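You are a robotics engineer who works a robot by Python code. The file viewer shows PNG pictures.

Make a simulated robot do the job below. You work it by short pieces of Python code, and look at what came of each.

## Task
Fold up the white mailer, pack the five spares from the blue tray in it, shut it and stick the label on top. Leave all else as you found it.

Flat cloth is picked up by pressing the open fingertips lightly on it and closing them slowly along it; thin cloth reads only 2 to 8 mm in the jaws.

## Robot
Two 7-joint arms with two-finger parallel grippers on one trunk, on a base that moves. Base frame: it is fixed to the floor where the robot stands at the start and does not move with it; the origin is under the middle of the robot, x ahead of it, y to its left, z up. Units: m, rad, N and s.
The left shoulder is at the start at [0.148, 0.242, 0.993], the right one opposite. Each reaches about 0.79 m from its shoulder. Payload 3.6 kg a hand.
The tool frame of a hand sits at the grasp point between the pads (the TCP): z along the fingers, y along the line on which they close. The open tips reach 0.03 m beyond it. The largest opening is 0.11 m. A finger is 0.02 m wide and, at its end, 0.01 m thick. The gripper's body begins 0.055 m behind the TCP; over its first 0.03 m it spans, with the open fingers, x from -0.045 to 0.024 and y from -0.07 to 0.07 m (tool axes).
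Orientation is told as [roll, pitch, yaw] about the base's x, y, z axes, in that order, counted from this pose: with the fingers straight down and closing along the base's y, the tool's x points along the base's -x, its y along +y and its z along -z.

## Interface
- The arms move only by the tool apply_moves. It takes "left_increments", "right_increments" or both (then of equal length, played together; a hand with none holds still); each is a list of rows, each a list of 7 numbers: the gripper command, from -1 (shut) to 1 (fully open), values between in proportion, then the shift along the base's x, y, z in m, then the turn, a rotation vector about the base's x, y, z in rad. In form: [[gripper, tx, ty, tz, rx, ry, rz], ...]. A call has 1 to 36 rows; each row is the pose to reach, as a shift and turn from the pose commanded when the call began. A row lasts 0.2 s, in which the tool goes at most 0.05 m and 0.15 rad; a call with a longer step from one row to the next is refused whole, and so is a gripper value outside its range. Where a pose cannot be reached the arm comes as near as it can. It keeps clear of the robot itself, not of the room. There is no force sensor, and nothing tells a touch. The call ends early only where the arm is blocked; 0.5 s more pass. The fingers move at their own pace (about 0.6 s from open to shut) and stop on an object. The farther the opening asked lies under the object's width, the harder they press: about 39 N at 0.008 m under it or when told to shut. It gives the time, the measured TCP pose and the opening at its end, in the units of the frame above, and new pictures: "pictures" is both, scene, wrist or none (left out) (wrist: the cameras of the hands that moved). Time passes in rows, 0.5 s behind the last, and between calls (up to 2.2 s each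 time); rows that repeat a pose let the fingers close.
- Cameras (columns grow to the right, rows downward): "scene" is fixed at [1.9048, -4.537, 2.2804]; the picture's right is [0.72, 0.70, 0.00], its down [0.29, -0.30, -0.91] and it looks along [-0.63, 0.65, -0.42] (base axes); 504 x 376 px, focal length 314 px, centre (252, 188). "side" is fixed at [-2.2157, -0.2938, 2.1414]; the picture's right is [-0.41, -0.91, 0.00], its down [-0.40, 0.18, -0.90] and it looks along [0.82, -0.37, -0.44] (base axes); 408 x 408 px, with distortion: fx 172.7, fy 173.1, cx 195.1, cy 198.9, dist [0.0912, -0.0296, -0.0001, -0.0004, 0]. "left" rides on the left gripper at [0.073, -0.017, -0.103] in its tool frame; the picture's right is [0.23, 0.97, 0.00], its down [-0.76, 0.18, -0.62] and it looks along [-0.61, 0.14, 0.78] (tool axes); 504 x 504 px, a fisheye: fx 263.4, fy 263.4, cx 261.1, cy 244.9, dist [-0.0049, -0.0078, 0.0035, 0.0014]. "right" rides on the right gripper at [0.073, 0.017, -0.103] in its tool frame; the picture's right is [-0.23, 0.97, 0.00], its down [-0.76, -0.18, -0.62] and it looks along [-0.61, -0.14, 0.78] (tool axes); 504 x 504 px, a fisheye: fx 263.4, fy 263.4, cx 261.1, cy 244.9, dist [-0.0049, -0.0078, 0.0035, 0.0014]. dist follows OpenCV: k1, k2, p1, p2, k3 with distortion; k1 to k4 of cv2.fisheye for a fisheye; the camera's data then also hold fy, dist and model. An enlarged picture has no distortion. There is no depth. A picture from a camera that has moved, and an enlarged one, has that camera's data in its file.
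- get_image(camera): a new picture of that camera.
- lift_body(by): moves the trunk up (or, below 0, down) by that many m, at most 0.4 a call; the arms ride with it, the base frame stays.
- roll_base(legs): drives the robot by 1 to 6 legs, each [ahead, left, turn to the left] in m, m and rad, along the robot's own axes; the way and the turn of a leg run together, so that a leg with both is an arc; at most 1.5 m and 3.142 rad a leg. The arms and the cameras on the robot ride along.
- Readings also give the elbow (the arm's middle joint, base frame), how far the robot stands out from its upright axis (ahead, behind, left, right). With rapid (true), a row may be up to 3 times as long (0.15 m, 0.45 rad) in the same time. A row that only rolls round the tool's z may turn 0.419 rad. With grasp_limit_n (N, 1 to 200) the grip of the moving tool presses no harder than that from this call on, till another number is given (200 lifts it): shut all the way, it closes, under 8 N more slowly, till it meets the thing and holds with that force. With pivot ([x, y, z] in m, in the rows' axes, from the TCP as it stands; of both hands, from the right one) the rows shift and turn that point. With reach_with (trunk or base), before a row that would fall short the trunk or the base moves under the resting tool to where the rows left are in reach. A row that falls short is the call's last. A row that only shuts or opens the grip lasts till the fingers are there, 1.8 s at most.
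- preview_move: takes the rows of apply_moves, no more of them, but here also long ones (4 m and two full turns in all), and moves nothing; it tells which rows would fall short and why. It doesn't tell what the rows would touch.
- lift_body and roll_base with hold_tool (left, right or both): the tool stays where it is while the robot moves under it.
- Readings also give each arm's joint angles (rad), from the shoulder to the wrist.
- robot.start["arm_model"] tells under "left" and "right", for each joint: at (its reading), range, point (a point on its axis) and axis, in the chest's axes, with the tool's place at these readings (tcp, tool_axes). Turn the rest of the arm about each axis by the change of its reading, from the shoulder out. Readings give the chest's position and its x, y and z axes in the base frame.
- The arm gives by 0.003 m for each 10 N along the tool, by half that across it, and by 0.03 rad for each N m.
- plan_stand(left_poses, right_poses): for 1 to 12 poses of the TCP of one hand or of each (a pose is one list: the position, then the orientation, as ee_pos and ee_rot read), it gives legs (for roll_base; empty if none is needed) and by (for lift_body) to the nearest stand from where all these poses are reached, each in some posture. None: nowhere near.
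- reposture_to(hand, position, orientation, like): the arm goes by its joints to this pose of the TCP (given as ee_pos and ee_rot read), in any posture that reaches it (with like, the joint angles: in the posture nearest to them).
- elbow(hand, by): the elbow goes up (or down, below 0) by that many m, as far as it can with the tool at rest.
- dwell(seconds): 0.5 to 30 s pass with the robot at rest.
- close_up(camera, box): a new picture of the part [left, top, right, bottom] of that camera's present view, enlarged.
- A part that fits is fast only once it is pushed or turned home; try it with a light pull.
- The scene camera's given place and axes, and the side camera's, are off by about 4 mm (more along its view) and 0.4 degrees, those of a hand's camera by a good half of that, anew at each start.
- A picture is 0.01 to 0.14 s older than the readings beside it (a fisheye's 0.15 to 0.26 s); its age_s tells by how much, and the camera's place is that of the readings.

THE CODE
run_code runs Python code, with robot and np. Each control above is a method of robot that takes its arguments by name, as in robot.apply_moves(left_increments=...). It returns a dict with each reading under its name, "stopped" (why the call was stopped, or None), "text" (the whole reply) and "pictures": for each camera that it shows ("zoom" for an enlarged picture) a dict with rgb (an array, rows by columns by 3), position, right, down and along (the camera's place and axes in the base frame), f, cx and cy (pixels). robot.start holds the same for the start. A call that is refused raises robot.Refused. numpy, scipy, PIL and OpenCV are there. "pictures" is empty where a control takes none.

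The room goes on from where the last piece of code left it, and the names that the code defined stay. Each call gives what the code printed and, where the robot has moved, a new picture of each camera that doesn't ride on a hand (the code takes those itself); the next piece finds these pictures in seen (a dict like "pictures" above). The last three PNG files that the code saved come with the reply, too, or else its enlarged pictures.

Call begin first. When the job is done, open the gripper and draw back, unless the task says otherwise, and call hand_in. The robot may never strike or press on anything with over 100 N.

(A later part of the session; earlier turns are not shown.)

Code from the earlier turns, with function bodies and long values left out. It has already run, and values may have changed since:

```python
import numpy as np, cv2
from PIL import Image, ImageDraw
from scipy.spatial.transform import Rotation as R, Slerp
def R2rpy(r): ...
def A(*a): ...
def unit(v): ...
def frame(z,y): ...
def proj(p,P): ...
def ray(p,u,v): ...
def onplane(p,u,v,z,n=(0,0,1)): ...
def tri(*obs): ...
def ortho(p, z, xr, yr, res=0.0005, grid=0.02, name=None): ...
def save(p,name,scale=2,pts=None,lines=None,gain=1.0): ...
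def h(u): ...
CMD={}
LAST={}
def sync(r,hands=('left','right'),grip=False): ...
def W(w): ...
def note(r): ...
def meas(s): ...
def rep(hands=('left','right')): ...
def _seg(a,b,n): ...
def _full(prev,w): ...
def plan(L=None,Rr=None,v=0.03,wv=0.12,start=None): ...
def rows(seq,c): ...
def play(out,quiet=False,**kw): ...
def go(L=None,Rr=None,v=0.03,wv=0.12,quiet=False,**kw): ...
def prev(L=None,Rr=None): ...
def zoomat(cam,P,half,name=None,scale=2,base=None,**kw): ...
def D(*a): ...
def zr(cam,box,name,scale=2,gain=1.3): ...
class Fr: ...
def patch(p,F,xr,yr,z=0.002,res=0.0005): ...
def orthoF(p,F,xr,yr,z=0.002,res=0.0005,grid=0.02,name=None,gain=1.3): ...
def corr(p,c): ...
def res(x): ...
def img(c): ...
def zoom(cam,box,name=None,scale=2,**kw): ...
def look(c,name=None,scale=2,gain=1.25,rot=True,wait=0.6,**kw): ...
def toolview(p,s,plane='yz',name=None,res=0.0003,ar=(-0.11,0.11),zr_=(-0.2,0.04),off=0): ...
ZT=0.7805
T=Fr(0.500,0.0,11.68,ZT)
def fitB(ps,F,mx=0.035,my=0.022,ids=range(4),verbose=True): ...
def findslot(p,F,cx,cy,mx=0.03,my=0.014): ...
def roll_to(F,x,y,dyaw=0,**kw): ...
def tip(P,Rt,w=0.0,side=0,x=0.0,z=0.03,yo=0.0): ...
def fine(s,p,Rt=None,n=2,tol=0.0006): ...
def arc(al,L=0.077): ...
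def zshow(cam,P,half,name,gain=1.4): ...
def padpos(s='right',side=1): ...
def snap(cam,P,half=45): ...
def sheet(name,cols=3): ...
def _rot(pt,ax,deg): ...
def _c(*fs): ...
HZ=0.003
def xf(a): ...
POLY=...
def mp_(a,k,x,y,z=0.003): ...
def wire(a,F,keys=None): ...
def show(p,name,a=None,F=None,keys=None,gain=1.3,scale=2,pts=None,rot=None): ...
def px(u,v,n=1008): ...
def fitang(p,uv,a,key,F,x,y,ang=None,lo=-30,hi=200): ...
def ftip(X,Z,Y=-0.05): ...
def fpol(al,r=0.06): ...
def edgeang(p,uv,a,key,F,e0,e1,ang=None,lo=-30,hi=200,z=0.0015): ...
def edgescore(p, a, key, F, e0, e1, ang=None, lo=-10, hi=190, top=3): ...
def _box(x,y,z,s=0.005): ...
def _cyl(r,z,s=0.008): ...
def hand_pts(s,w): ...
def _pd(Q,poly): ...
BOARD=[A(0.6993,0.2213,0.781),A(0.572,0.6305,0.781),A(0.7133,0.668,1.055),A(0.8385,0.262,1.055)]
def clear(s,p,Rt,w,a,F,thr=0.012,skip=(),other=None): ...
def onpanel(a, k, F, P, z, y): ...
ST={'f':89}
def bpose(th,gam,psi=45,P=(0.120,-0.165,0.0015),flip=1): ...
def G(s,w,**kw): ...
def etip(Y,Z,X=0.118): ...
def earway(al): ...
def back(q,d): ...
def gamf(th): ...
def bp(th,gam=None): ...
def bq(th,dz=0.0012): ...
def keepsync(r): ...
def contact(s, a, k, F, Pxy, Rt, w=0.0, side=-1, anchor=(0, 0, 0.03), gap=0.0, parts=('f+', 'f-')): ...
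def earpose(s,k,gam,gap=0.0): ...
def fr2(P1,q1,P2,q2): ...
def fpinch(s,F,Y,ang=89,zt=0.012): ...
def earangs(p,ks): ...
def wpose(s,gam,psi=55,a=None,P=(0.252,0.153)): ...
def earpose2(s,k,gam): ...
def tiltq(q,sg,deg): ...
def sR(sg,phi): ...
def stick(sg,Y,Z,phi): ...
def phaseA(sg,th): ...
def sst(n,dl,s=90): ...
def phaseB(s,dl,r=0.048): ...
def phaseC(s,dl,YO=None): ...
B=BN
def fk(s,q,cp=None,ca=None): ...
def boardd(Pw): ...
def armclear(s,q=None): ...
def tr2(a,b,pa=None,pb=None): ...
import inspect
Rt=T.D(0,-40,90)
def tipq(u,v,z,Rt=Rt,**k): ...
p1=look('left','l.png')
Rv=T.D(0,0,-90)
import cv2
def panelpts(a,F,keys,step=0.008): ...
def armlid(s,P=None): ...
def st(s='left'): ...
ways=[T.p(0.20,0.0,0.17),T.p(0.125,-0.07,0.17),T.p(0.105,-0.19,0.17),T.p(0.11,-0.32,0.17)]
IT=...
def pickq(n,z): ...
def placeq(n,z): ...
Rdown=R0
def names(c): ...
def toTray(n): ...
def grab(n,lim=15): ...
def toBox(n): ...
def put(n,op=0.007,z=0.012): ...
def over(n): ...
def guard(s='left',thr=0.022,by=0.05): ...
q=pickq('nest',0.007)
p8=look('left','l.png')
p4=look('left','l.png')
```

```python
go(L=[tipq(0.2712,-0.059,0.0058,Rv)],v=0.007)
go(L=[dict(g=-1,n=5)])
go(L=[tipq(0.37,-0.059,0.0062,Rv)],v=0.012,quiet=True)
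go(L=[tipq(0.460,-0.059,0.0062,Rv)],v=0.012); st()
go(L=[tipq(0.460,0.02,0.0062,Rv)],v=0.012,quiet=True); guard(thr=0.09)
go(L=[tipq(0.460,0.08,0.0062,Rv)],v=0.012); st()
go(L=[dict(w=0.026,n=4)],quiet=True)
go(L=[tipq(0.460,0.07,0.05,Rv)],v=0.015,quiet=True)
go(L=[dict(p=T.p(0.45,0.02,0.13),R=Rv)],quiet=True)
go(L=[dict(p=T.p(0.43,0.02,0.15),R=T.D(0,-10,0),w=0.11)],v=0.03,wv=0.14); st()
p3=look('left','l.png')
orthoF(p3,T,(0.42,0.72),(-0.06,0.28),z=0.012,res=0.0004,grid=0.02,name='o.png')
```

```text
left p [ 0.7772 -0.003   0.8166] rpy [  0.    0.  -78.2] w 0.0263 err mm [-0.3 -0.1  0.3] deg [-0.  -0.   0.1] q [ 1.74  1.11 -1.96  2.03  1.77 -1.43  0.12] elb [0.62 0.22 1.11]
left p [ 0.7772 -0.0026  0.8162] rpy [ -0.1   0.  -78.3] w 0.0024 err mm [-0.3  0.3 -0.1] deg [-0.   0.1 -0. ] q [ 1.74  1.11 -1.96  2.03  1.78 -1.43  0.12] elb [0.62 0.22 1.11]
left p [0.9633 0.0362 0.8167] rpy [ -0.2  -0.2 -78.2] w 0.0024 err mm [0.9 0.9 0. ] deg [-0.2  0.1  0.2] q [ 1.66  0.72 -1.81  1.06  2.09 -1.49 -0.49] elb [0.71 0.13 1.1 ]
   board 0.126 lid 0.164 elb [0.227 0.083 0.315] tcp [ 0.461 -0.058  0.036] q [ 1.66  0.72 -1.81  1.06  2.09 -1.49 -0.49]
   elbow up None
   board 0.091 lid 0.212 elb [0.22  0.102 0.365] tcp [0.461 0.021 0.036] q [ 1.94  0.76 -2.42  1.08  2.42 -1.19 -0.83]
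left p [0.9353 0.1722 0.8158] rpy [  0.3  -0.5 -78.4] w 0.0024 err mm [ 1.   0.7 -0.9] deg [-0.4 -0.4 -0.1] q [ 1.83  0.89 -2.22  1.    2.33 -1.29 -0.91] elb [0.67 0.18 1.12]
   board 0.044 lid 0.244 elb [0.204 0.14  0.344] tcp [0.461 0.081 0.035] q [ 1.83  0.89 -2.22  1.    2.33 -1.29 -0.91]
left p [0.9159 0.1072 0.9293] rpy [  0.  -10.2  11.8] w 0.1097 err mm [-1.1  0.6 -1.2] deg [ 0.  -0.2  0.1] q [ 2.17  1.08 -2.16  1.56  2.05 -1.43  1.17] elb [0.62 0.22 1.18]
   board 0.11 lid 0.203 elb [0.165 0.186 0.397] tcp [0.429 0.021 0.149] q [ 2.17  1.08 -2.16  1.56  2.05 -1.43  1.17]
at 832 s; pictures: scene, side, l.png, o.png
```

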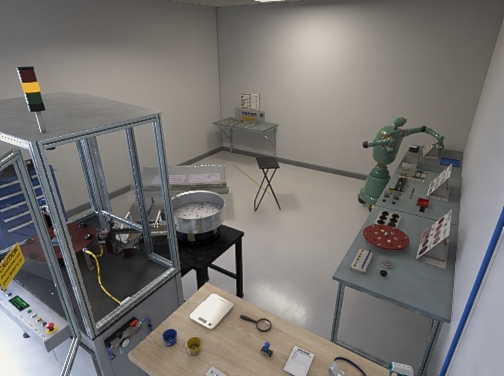

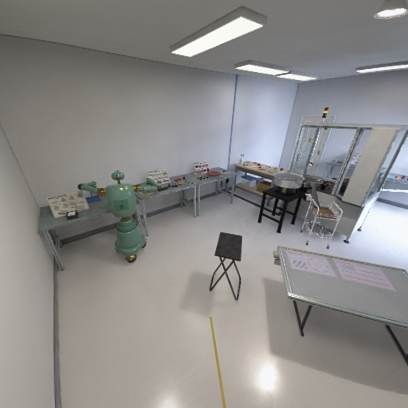

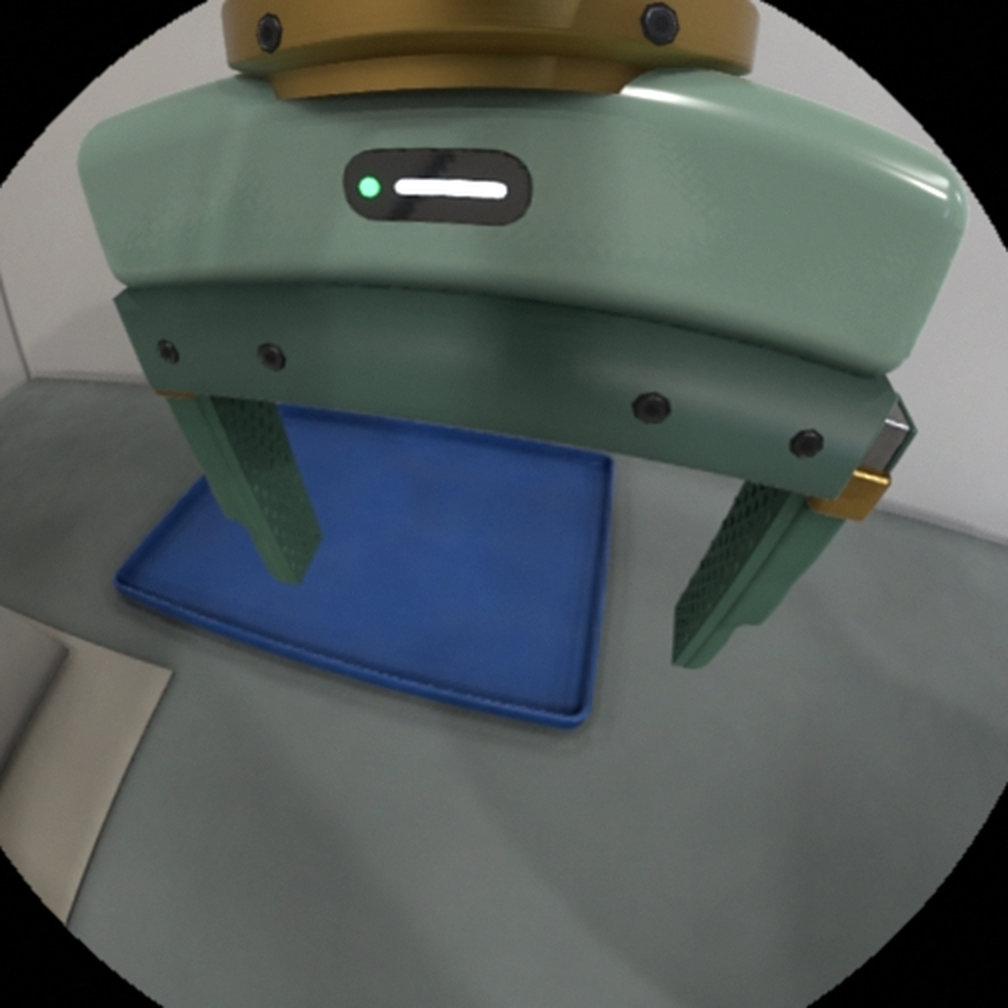

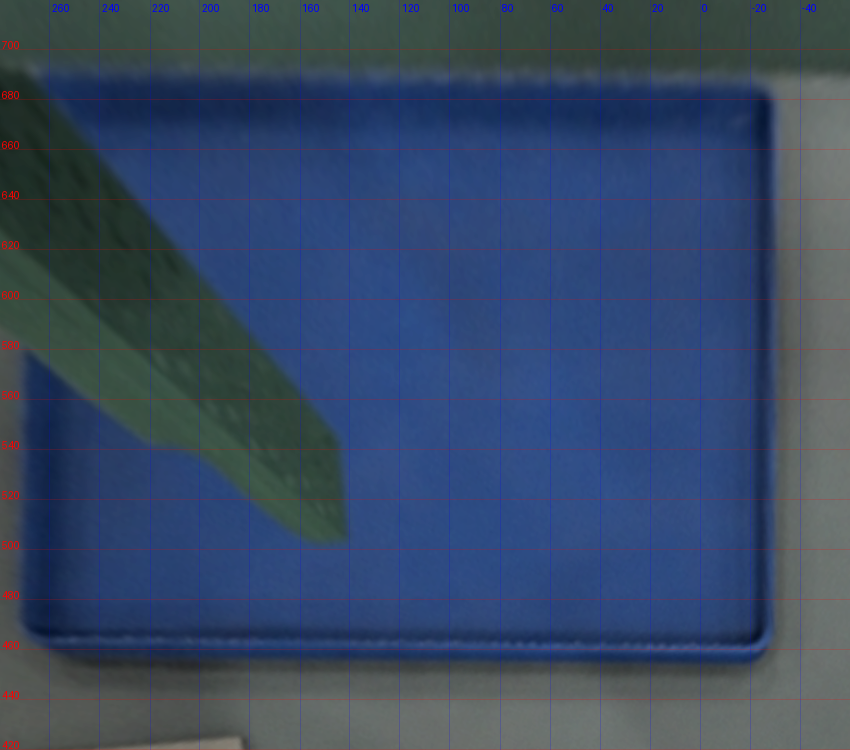

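```python
go(L=[dict(p=T.p(0.45,0.0,0.13),R=T.D(0,-10,70),w=0.024)],v=0.03,wv=0.14,quiet=True)
Rt2=T.D(0,-38,89.5)
go(L=[tipq(0.4607,0.0,0.05,Rt2)],v=0.02); st()
go(L=[tipq(0.4607,0.002,0.0125,Rt2)],v=0.007)
fine('left',tipq(0.4607,0.002,0.0112,Rt2)['p'])
p2=look('left','l0.png')
go(L=[dict(g=-1,n=5)])
o_=CMD['left']['p']-tipq(0.4607,0.002,0.0112,Rt2)['p']
Rt3=T.D(0,-38,90.2)
go(L=[tipq(0.4615,0.10,0.0122,Rt3)],v=0.01); st()
pb=look('left','l.png')
```

```text
left p [0.9549 0.0771 0.853 ] rpy [  0.1 -38.2 101.4] w 0.0239 err mm [ 0.2  2.  -1.1] deg [0.1 0.1 0.2] q [ 1.87  0.45 -2.33  0.98  2.16 -1.83  2.96] elb [0.74 0.05 1.13]
   board 0.196 lid 0.13 elb [0.242 0.006 0.354] tcp [ 0.461 -0.017  0.072] q [ 1.87  0.45 -2.33  0.98  2.16 -1.83  2.96]
left p [0.9544 0.0777 0.8151] rpy [  0.1 -38.  101.2] w 0.0239 err mm [ 0.1  0.6 -1.5] deg [0.  0.1 0.1] q [ 1.74  0.45 -2.22  0.91  2.06 -1.81  2.96] elb [0.74 0.05 1.1 ]
left fine err mm [0.2 0.1 0.3] offset [0.  0.  1.3]
left p [0.9546 0.0774 0.8152] rpy [  0.2 -38.2 101.1] w 0.0025 err mm [ 0.3  0.3 -1.4] deg [0.2 0.2 0.1] q [ 1.74  0.44 -2.22  0.9   2.06 -1.82  2.95] elb [0.74 0.05 1.1 ]
left p [0.9362 0.1751 0.8164] rpy [  0.1 -38.3 101.8] w 0.0025 err mm [0.7 1.8 0.1] deg [ 0.3  0.1 -0.1] q [ 1.75  0.67 -2.18  0.99  1.9  -1.75  2.84] elb [0.71 0.12 1.1 ]
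   board 0.122 lid 0.168 elb [0.23  0.073 0.32 ] tcp [0.463 0.083 0.036] q [ 1.75  0.67 -2.18  0.99  1.9  -1.75  2.84]
at 844 s; pictures: scene, side, l0.png, l.png
```

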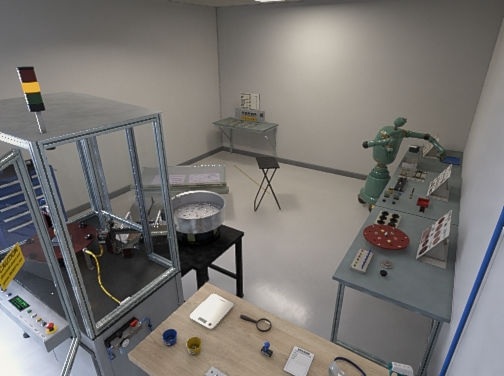

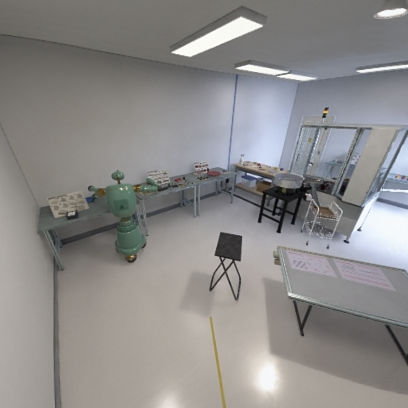

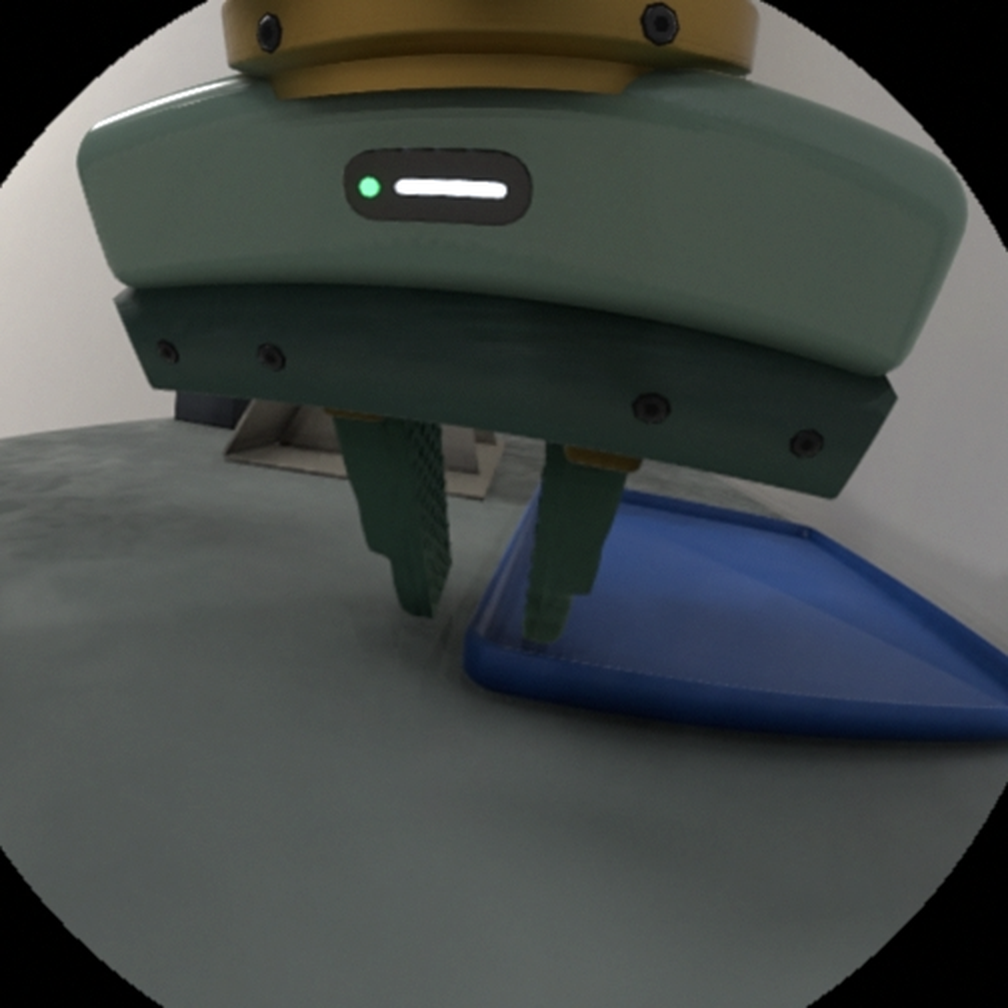

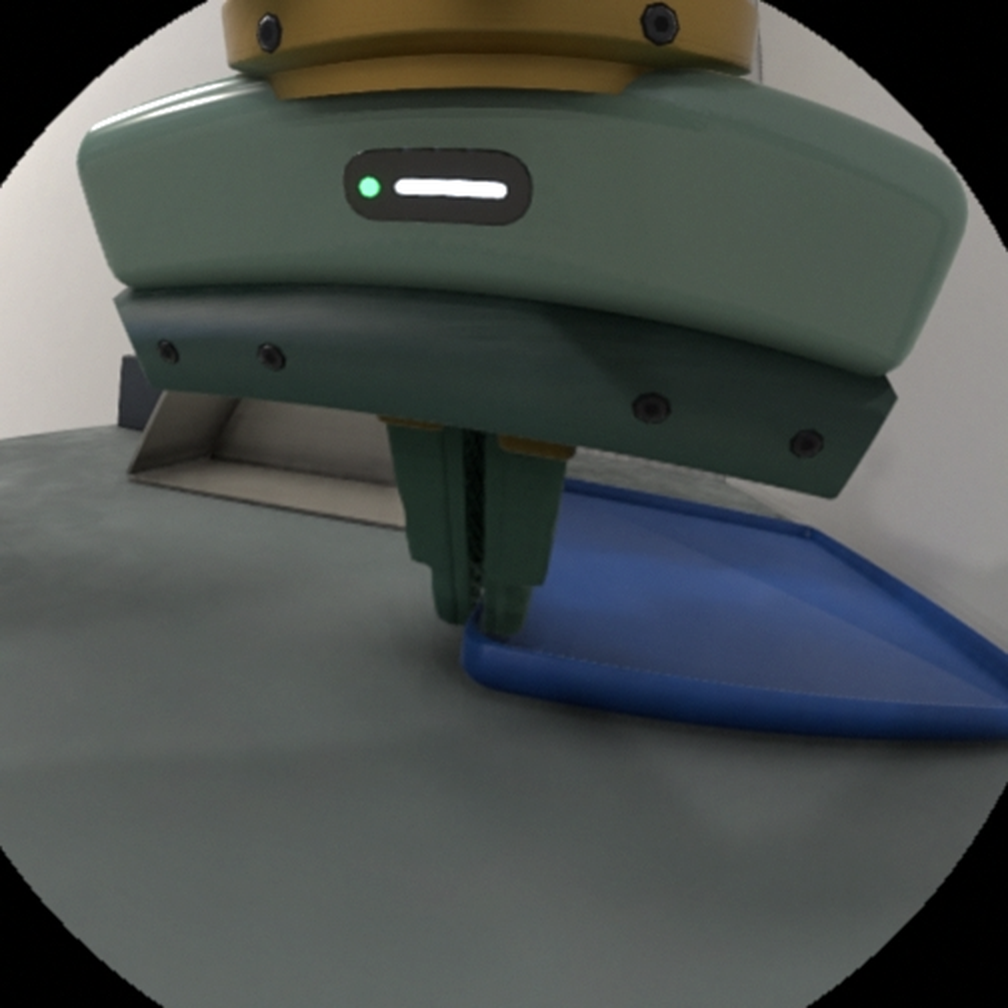

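```python
go(L=[tipq(0.463,0.19,0.0122,Rt3)],v=0.01,quiet=True); guard(thr=0.09,by=0.04)
go(L=[tipq(0.464,0.245,0.0122,Rt3)],v=0.008); st()
go(L=[dict(w=0.024,n=4)],quiet=True)
go(L=[tipq(0.464,0.238,0.03,Rt3)],v=0.008,quiet=True)
go(L=[tipq(0.4653,0.215,0.045,Rt)],v=0.012); st()
p9=look('left','l.png')
a=np.array(orthoF(p1,T,(0.41,0.71),(0.17,0.32),z=0.012,res=0.0003,grid=0.01)); b=np.array(orthoF(p9,T,(0.41,0.71),(0.17,0.32),z=0.012,res=0.0003,grid=0.01))
Image.fromarray(np.hstack([a,b])).save('o.png')
```

```text
elbow up None
   board 0.073 lid 0.211 elb [0.225 0.094 0.344] tcp [0.463 0.171 0.036] q [ 1.87  0.73 -2.54  0.95  2.   -1.44  2.58]
left p [0.9083 0.3172 0.8155] rpy [  0.2 -38.2 101.6] w 0.0025 err mm [-0.3  1.4 -0.8] deg [ 0.1  0.2 -0.2] q [ 1.74  0.85 -2.29  0.84  1.83 -1.48  2.46] elb [0.68 0.17 1.1 ]
   board 0.027 lid 0.227 elb [0.208 0.128 0.32 ] tcp [0.464 0.228 0.035] q [ 1.74  0.85 -2.29  0.84  1.83 -1.48  2.46]
left p [0.9154 0.2863 0.8486] rpy [  0.1 -40.4 101.7] w 0.0244 err mm [-0.6  0.4  0.1] deg [0.4 0.2 0.1] q [ 1.77  0.87 -2.13  0.96  1.77 -1.7   2.62] elb [0.68 0.17 1.11]
   board 0.049 lid 0.233 elb [0.206 0.132 0.33 ] tcp [0.465 0.196 0.068] q [ 1.77  0.87 -2.13  0.96  1.77 -1.7   2.62]
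at 853 s; pictures: scene, side, l.png, o.png
```

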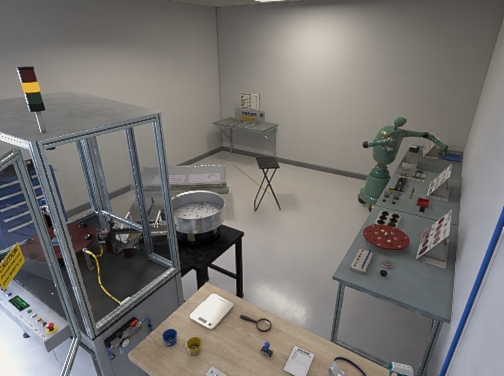

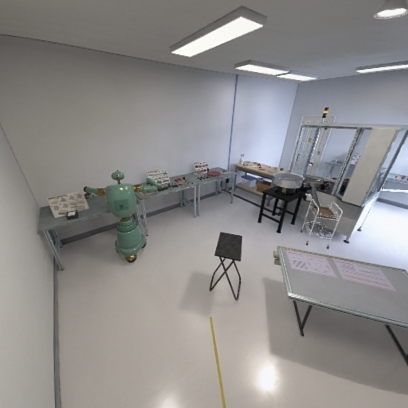

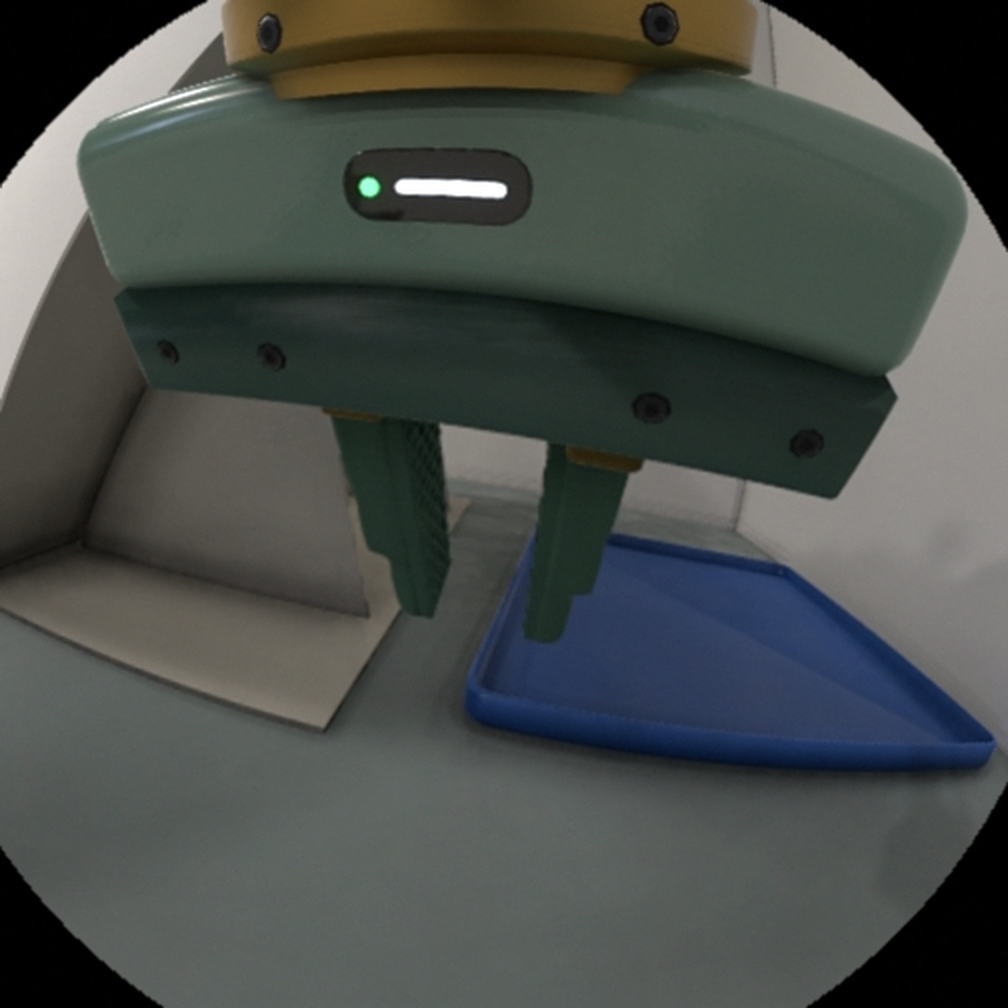

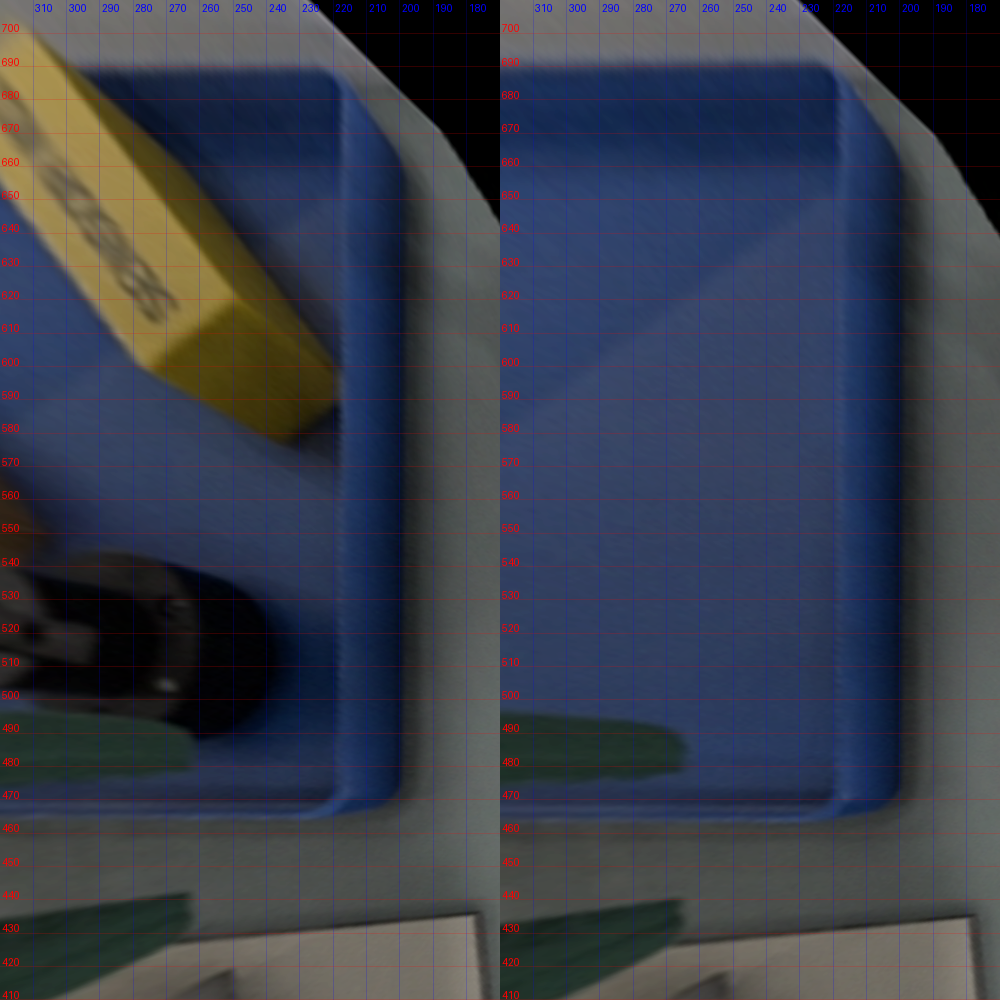

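```python
go(L=[tipq(0.465,0.15,0.09,Rt),dict(p=T.p(0.43,0.03,0.16),R=T.D(0,-10,50)),dict(p=T.p(0.28,0.02,0.19),R=Rdown)],wv=0.14,quiet=True); st()
r=roll_to(T,-0.33,-0.215,dyaw=-18)
r=robot.roll_base(legs=[[0,0,0.314]],hold_tool='left'); note(r); sync(r); st(); st('right')
rx,ry,hd=r['robot x, y, heading']; print(T.inv([rx,ry,ZT]),np.degrees(hd)-T.yaw,r['stopped'])
print(T.inv(np.array(BOARD)) if False else [T.inv(b).round(3) for b in BOARD])
q=dict(p=T.p(0.16,0.30,0.27),R=T.D(0,-20,20),w=0.11); print(clear('left',q['p'],q['R'],0.11,ST,B,thr=0.05))
go(L=[dict(p=T.p(0.17,0.1,0.26),R=T.D(0,-10,10),w=0.11),q],quiet=True); st()
pb1=look('left','l.png')
```

```text
board 0.162 lid 0.155 elb [0.1   0.248 0.362] tcp [0.28  0.021 0.191] q [ 2.05  1.4  -1.75  2.09  2.3  -1.98  1.65]
robot [-0.3327 -0.2161] -18.0 T [-0.3327 -0.2161] None chest [0.2903, -0.2883, 1.1304]
   board 0.221 lid 0.151 elb [-0.008  0.235  0.382] tcp [0.183 0.017 0.189] q [ 1.95  0.83 -1.7   1.79  2.29 -1.88  1.55]
   board 0.822 lid 0.3 elb [-0.306 -0.765  0.325] tcp [-0.062 -0.632  0.221] q [ 2.08  1.88 -1.53  2.46  2.65 -2.35  0.7 ]
[-0.3288 -0.2192  0.    ] -0.3927314359227818 None
[array([0.24 , 0.176, 0.001]), array([0.198, 0.603, 0.001]), array([0.344, 0.611, 0.274]), array([0.385, 0.188, 0.274])]
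[]
   board 0.243 lid 0.427 elb [-0.171  0.33   0.365] tcp [0.159 0.298 0.271] q [ 2.07  1.46 -1.56  1.74  2.07 -1.92  1.24]
at 864 s; pictures: scene, side, l.png
```

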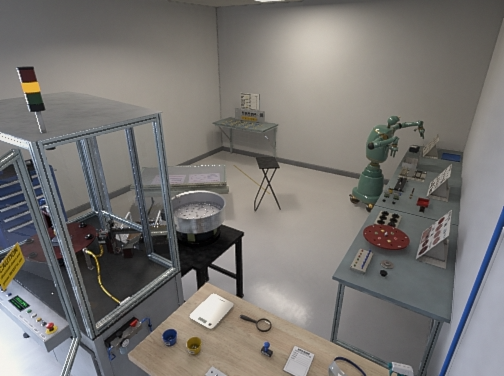

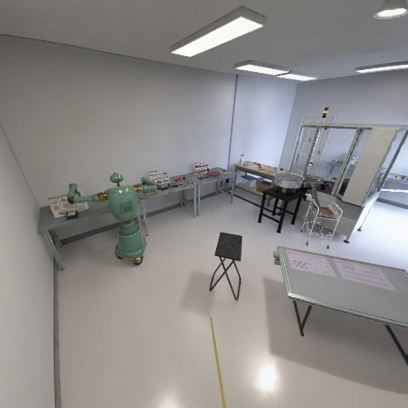

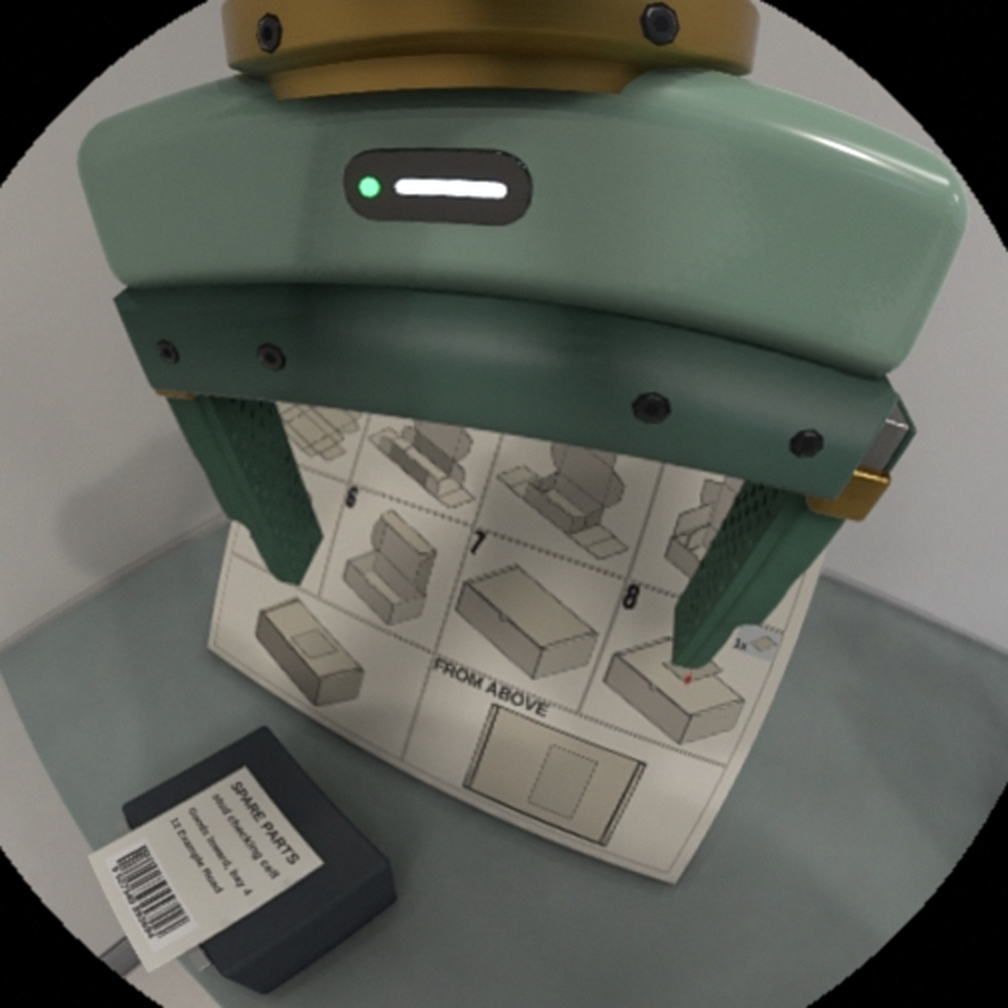

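```python
def rect(p,O,ex,ey,w,h,res,gain=1.3):
    xs=np.arange(0,w,res); ys=np.arange(0,h,res); X,Y=np.meshgrid(xs,ys)
    P=O+X[...,None]*ex+Y[...,None]*ey
    uv=np.array(proj(p,P.reshape(-1,3)))
    if uv.shape[0]==2: uv=uv.T
    uv=uv.reshape(*X.shape,2).astype(np.float32)
    return Image.fromarray(np.clip(cv2.remap(p['rgb'],uv[...,0],uv[...,1],cv2.INTER_CUBIC)*float(gain),0,255).astype(np.uint8))
bx=unit(BOARD[0]-BOARD[1]); by_=unit(BOARD[0]-BOARD[3]); by_=unit(by_-bx*(by_@bx))
Ob=BOARD[0]-bx*0.44-by_*0.20
Pc=BOARD[0]-bx*0.13-by_*0.08
pz=zoomat('left',Pc,110)
rect(pz,BOARD[0]-bx*0.34-by_*0.20,bx,by_,0.35,0.21,0.00033).save('b.png')
go(L=[dict(p=T.p(0.14,0.36,0.22),R=T.D(0,0,0))],quiet=True); st()
pb2=look('left','l.png')
```

```text
board 0.197 lid 0.478 elb [-0.144  0.323  0.359] tcp [0.138 0.359 0.22 ] q [ 1.97  1.37 -1.6   1.34  2.33 -2.16  0.72]
at 866 s; pictures: scene, side, b.png, l.png
```

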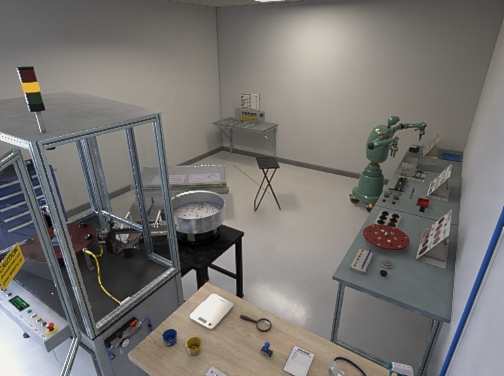

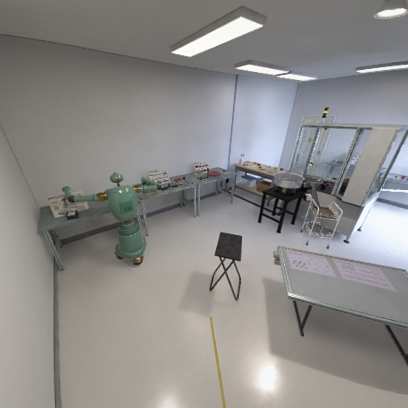

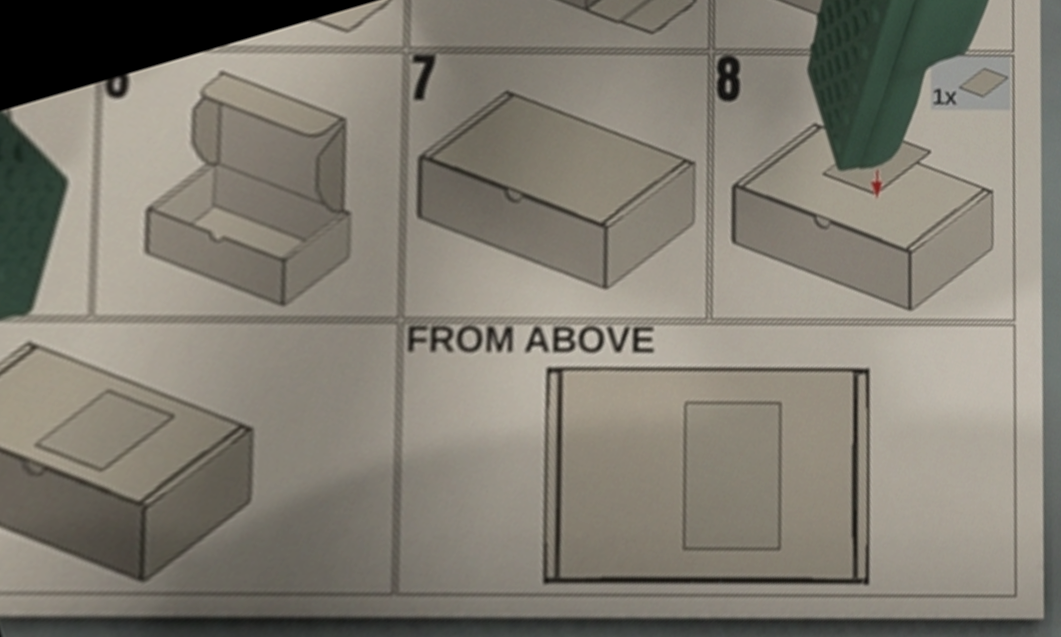

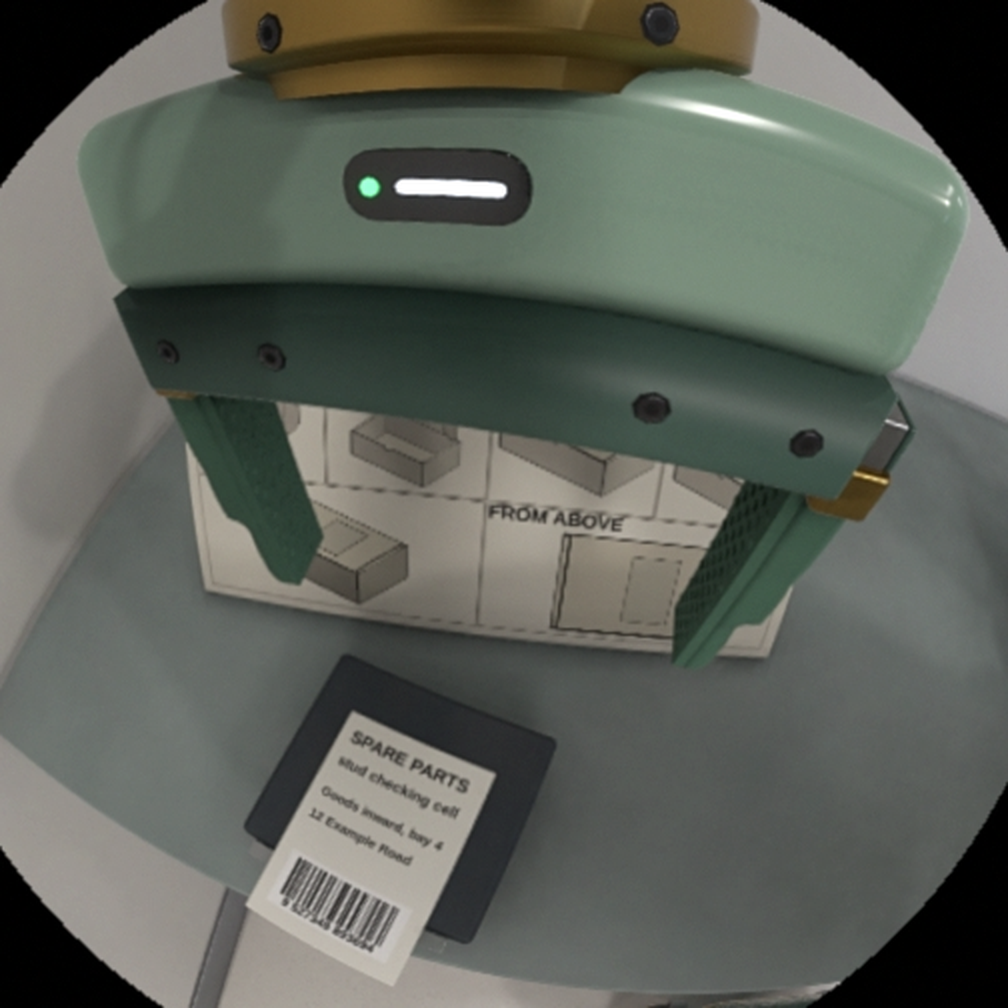

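```python
c1=[(246,766),(325,865),(150,971),(89,854)]; c2=[(352,712),(496,773),(396,986),(247,904)]
LB=[]
for a_,b_ in zip(c1,c2):
    o_=tri((pb1,*px(*a_)),(pb2,*px(*b_))); print(o_); LB.append(o_[0] if isinstance(o_,tuple) else o_)
LB=np.array(LB); print([T.inv(x).round(4) for x in LB]); print([np.linalg.norm(LB[i]-LB[(i+1)%4]).round(4) for i in range(4)])
for a_,b_ in [((264,727),(345,655)),((386,860),(556,741)),((122,808),(244,830))]:
    o_=tri((pb1,*px(*a_)),(pb2,*px(*b_))); print(T.inv(o_[0] if isinstance(o_,tuple) else o_))
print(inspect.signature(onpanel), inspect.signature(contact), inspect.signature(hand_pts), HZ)
for k in POLY: print(k,POLY[k])
for k,M in xf(dict(ST,lid=90,t=90,wL=90,wR=90)).items():
    if k in('lid','t','wL','wR','b','f'): print(k, [np.round(mp_(dict(ST,b=90,f=90,lid=90,t=90,wL=90,wR=90),k,x/1000,y/1000,0.0015)*1000,1) for x,y in POLY[k]])
```

```text
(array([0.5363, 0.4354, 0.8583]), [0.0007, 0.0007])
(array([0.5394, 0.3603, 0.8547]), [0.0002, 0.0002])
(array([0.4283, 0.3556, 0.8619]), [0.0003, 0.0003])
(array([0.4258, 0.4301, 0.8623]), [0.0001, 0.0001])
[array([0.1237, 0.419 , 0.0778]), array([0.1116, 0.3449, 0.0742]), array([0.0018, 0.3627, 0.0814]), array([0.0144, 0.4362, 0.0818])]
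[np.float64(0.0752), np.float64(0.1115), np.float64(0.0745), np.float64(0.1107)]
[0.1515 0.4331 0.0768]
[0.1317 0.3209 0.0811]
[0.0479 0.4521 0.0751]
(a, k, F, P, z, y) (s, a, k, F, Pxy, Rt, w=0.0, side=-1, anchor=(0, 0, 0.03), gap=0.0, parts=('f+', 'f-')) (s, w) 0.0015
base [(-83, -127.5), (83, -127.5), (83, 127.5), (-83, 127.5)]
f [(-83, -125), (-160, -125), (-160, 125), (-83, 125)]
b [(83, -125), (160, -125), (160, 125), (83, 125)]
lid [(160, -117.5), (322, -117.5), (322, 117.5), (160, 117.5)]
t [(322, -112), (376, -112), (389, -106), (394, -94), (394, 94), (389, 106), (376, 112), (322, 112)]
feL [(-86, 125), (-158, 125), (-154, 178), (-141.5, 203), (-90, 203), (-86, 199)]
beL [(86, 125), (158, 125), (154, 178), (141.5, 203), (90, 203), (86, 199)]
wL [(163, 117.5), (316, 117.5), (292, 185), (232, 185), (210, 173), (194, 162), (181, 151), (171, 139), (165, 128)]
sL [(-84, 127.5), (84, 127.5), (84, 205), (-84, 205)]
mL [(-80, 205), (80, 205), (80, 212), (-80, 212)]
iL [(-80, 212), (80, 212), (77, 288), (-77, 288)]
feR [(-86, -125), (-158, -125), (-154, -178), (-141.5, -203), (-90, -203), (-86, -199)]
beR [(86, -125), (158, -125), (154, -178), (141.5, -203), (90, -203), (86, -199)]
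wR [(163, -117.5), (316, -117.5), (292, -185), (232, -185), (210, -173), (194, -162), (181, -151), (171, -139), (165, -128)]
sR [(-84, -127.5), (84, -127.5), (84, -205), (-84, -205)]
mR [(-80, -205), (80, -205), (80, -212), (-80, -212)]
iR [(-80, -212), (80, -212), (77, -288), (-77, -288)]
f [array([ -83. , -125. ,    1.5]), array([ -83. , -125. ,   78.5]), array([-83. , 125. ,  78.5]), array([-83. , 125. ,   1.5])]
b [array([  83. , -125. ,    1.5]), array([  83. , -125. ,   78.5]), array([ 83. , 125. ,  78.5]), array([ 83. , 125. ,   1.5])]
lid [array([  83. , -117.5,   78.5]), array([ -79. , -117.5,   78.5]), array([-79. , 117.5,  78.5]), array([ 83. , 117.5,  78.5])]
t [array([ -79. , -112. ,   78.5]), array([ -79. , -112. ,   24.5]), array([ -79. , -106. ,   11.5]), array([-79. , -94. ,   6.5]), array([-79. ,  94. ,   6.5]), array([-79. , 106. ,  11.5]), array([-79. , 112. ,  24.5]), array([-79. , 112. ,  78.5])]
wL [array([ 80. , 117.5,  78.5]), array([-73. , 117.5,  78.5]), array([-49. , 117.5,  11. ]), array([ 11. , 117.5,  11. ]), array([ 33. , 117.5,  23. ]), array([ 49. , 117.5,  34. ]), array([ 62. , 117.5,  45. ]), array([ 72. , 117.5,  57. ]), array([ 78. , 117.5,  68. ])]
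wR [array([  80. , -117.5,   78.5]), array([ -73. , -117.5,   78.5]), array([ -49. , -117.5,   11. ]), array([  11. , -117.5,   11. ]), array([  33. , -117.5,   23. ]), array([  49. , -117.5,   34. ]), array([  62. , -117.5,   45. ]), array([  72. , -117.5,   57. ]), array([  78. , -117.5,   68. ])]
at 866 s; pictures: none, as the robot has not moved
```

```python
go(L=[dict(p=T.p(0.10,0.15,0.24),R=Rdown),dict(p=T.p(0.07,-0.02,0.20),R=T.D(0,0,-45))],quiet=True)
r=roll_to(T,-0.385,-0.17,dyaw=0); st(); st('right')
B2=Fr(*T.p(0.135,-0.17,0)[:2],T.yaw,ZT)
def tpose(th,F,a,psi=45,P=(0.374,-0.06)):
    ps=np.radians(psi)
    return onpanel(dict(a,t=th),'t',F,(P[0],P[1],0.0015),(-np.cos(ps),np.sin(ps),0),(0,0,1))
for sgn in (1,):
  for th in (0,30,60,100):
    q=tpose(th,B2,ST); h_=fpinch('left',B2,0.08)
    print(th,B2.inv(q['p']).round(3),'x',(R.from_euler('z',-T.yaw,degrees=True)*q['R']).as_matrix()[:,0].round(2),clear('right',q['p'],q['R'],0.003,dict(ST,t=th),B2,thr=0.03))
def wp2(s,gam,lam,F,psi=60,P=(0.278,0.1175+0.047),tk=65):
    sg=1 if s=='left' else -1; k_='wL' if sg>0 else 'wR'; ps=np.radians(psi)
    a=dict(ST,lid=lam,t=tk,wL=gam,wR=gam)
    return onpanel(a,k_,F,(P[0],sg*P[1],0.0015),(-np.sin(ps),-sg*np.cos(ps),0),(0,0,-sg)),a
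for gam,lam in ((0,0),(45,0),(95,0),(95,30),(95,55)):
    q,a_=wp2('left',gam,lam,B2); print(gam,lam,B2.inv(q['p']).round(3),'x',(R.from_euler('z',-T.yaw,degrees=True)*q['R']).as_matrix()[:,0].round(2),clear('left',q['p'],q['R'],0.003,a_,B2,thr=0.025))
q=fpinch('left',B,0.08); print(B.inv(q['p']),clear('left',q['p'],q['R'],0.03,ST,B,thr=0.03))
go(L=[dict(back(q,0.07),w=0.03)],quiet=True); st()
p7=look('left',None); show(p7,'l.png',ST,B,['f','b','mL','mR','lid','wL'])
```

```text
robot [-0.3894 -0.1674] -0.2 T [-0.3894 -0.1674] None chest [0.2256, -0.2276, 1.1336]
   board 0.344 lid 0.254 elb [-0.084  0.302  0.381] tcp [0.014 0.032 0.2  ] q [ 1.93  0.92 -1.6   2.24  2.33 -1.93  1.17]
   board 0.822 lid 0.333 elb [-0.359 -0.715  0.328] tcp [-0.118 -0.583  0.222] q [ 2.11  1.88 -1.57  2.46  2.64 -2.35  0.7 ]
0 [ 0.088 -0.081  0.314] x [-0.01 -0.71 -0.71] ['f+-t 0', 'f--t 0']
30 [ 0.052 -0.081  0.304] x [ 0.34 -0.71 -0.62] ['f+-t 0', 'f--t 0']
60 [ 0.024 -0.081  0.278] x [ 0.61 -0.71 -0.36] ['f+-t 0', 'f--t 0']
100 [ 0.015 -0.081  0.229] x [ 0.7  -0.71  0.11] ['f+-t 0', 'f--t 0']
0 0 [0.087 0.18  0.222] x [-0.01  0.87 -0.5 ] ['f+-wL 0', 'f--wL 0']
45 0 [0.043 0.161 0.223] x [-0.62  0.61 -0.49] ['f+-wL 0', 'f--wL 0']
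95 0 [0.025 0.112 0.224] x [-0.87 -0.08 -0.48] ['body-t 5', 'f+-t 15', 'f+-wL 0', 'f--t 9', 'f--wL 0']
95 30 [-0.039  0.112  0.174] x [-0.51 -0.08 -0.86] ['body-t 5', 'f+-t 15', 'f+-wL 0', 'f--t 9', 'f--wL 0']
95 55 [-0.068  0.112  0.113] x [-0.1  -0.08 -0.99] ['body-t 5', 'f+-f 25', 'f+-t 15', 'f+-wL 0', 'f+-sL 20', 'f+-mL 19', 'f+-iL 20', 'f--t 9', 'f--wL 0', 'f--mL 22', 'f--iL 23']
[-0.0837  0.08    0.042 ] ['body-f 16', 'body-feL 26', 'body-sL 27', 'body-mL 21', 'body-iL 21', 'f+-base 9', 'f+-f 14', 'f+-iL 29', 'f+-table 12', 'f--base 18', 'f--f 13', 'f--table 12']
   board 0.322 lid 0.132 elb [0.014 0.048 0.3  ] tcp [ 0.049 -0.242  0.111] q [ 1.61  0.01 -1.55  1.57  2.03 -1.94  0.62]
at 874 s; pictures: scene, side, l.png
```

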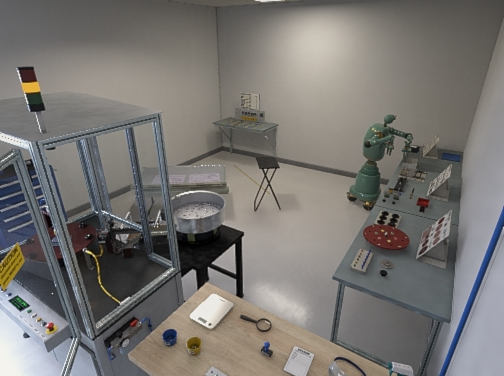

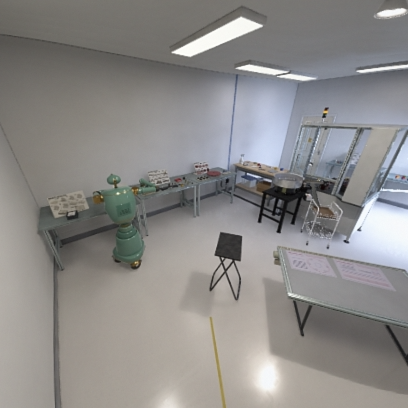

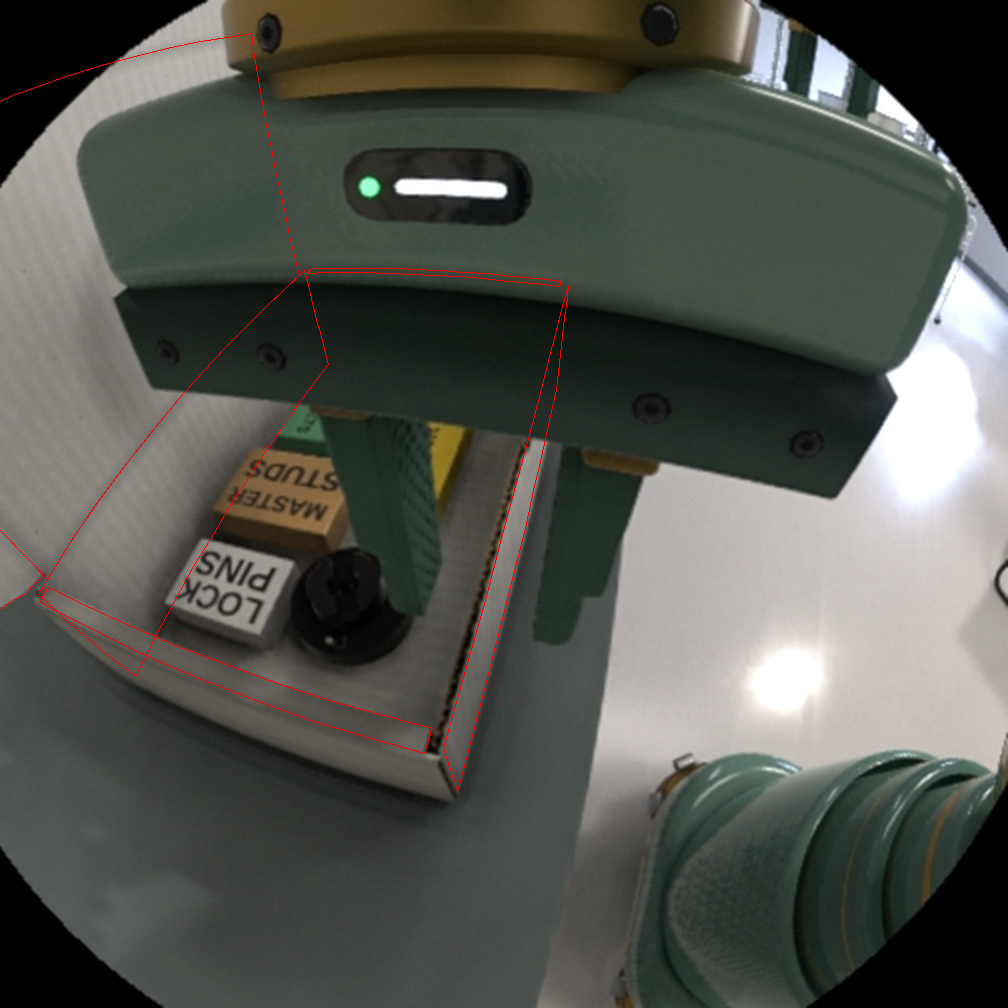

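```python
a=np.array(orthoF(p7,B,(-0.11,0.11),(-0.02,0.16),z=0.079,res=0.00025,grid=0.01)); Image.fromarray(a).save('o.png')
b=orthoF(p8,B,(-0.11,0.11),(-0.15,0.15),z=0.079,res=0.0003,grid=0.01,name='o2.png')
print(B.inv(p7['position']),B.inv(p8['position']))
```

```text
[-0.1039  0.1534  0.2121] [-0.0984 -0.0213  0.2718]
at 874 s; pictures: o.png, o2.png
```

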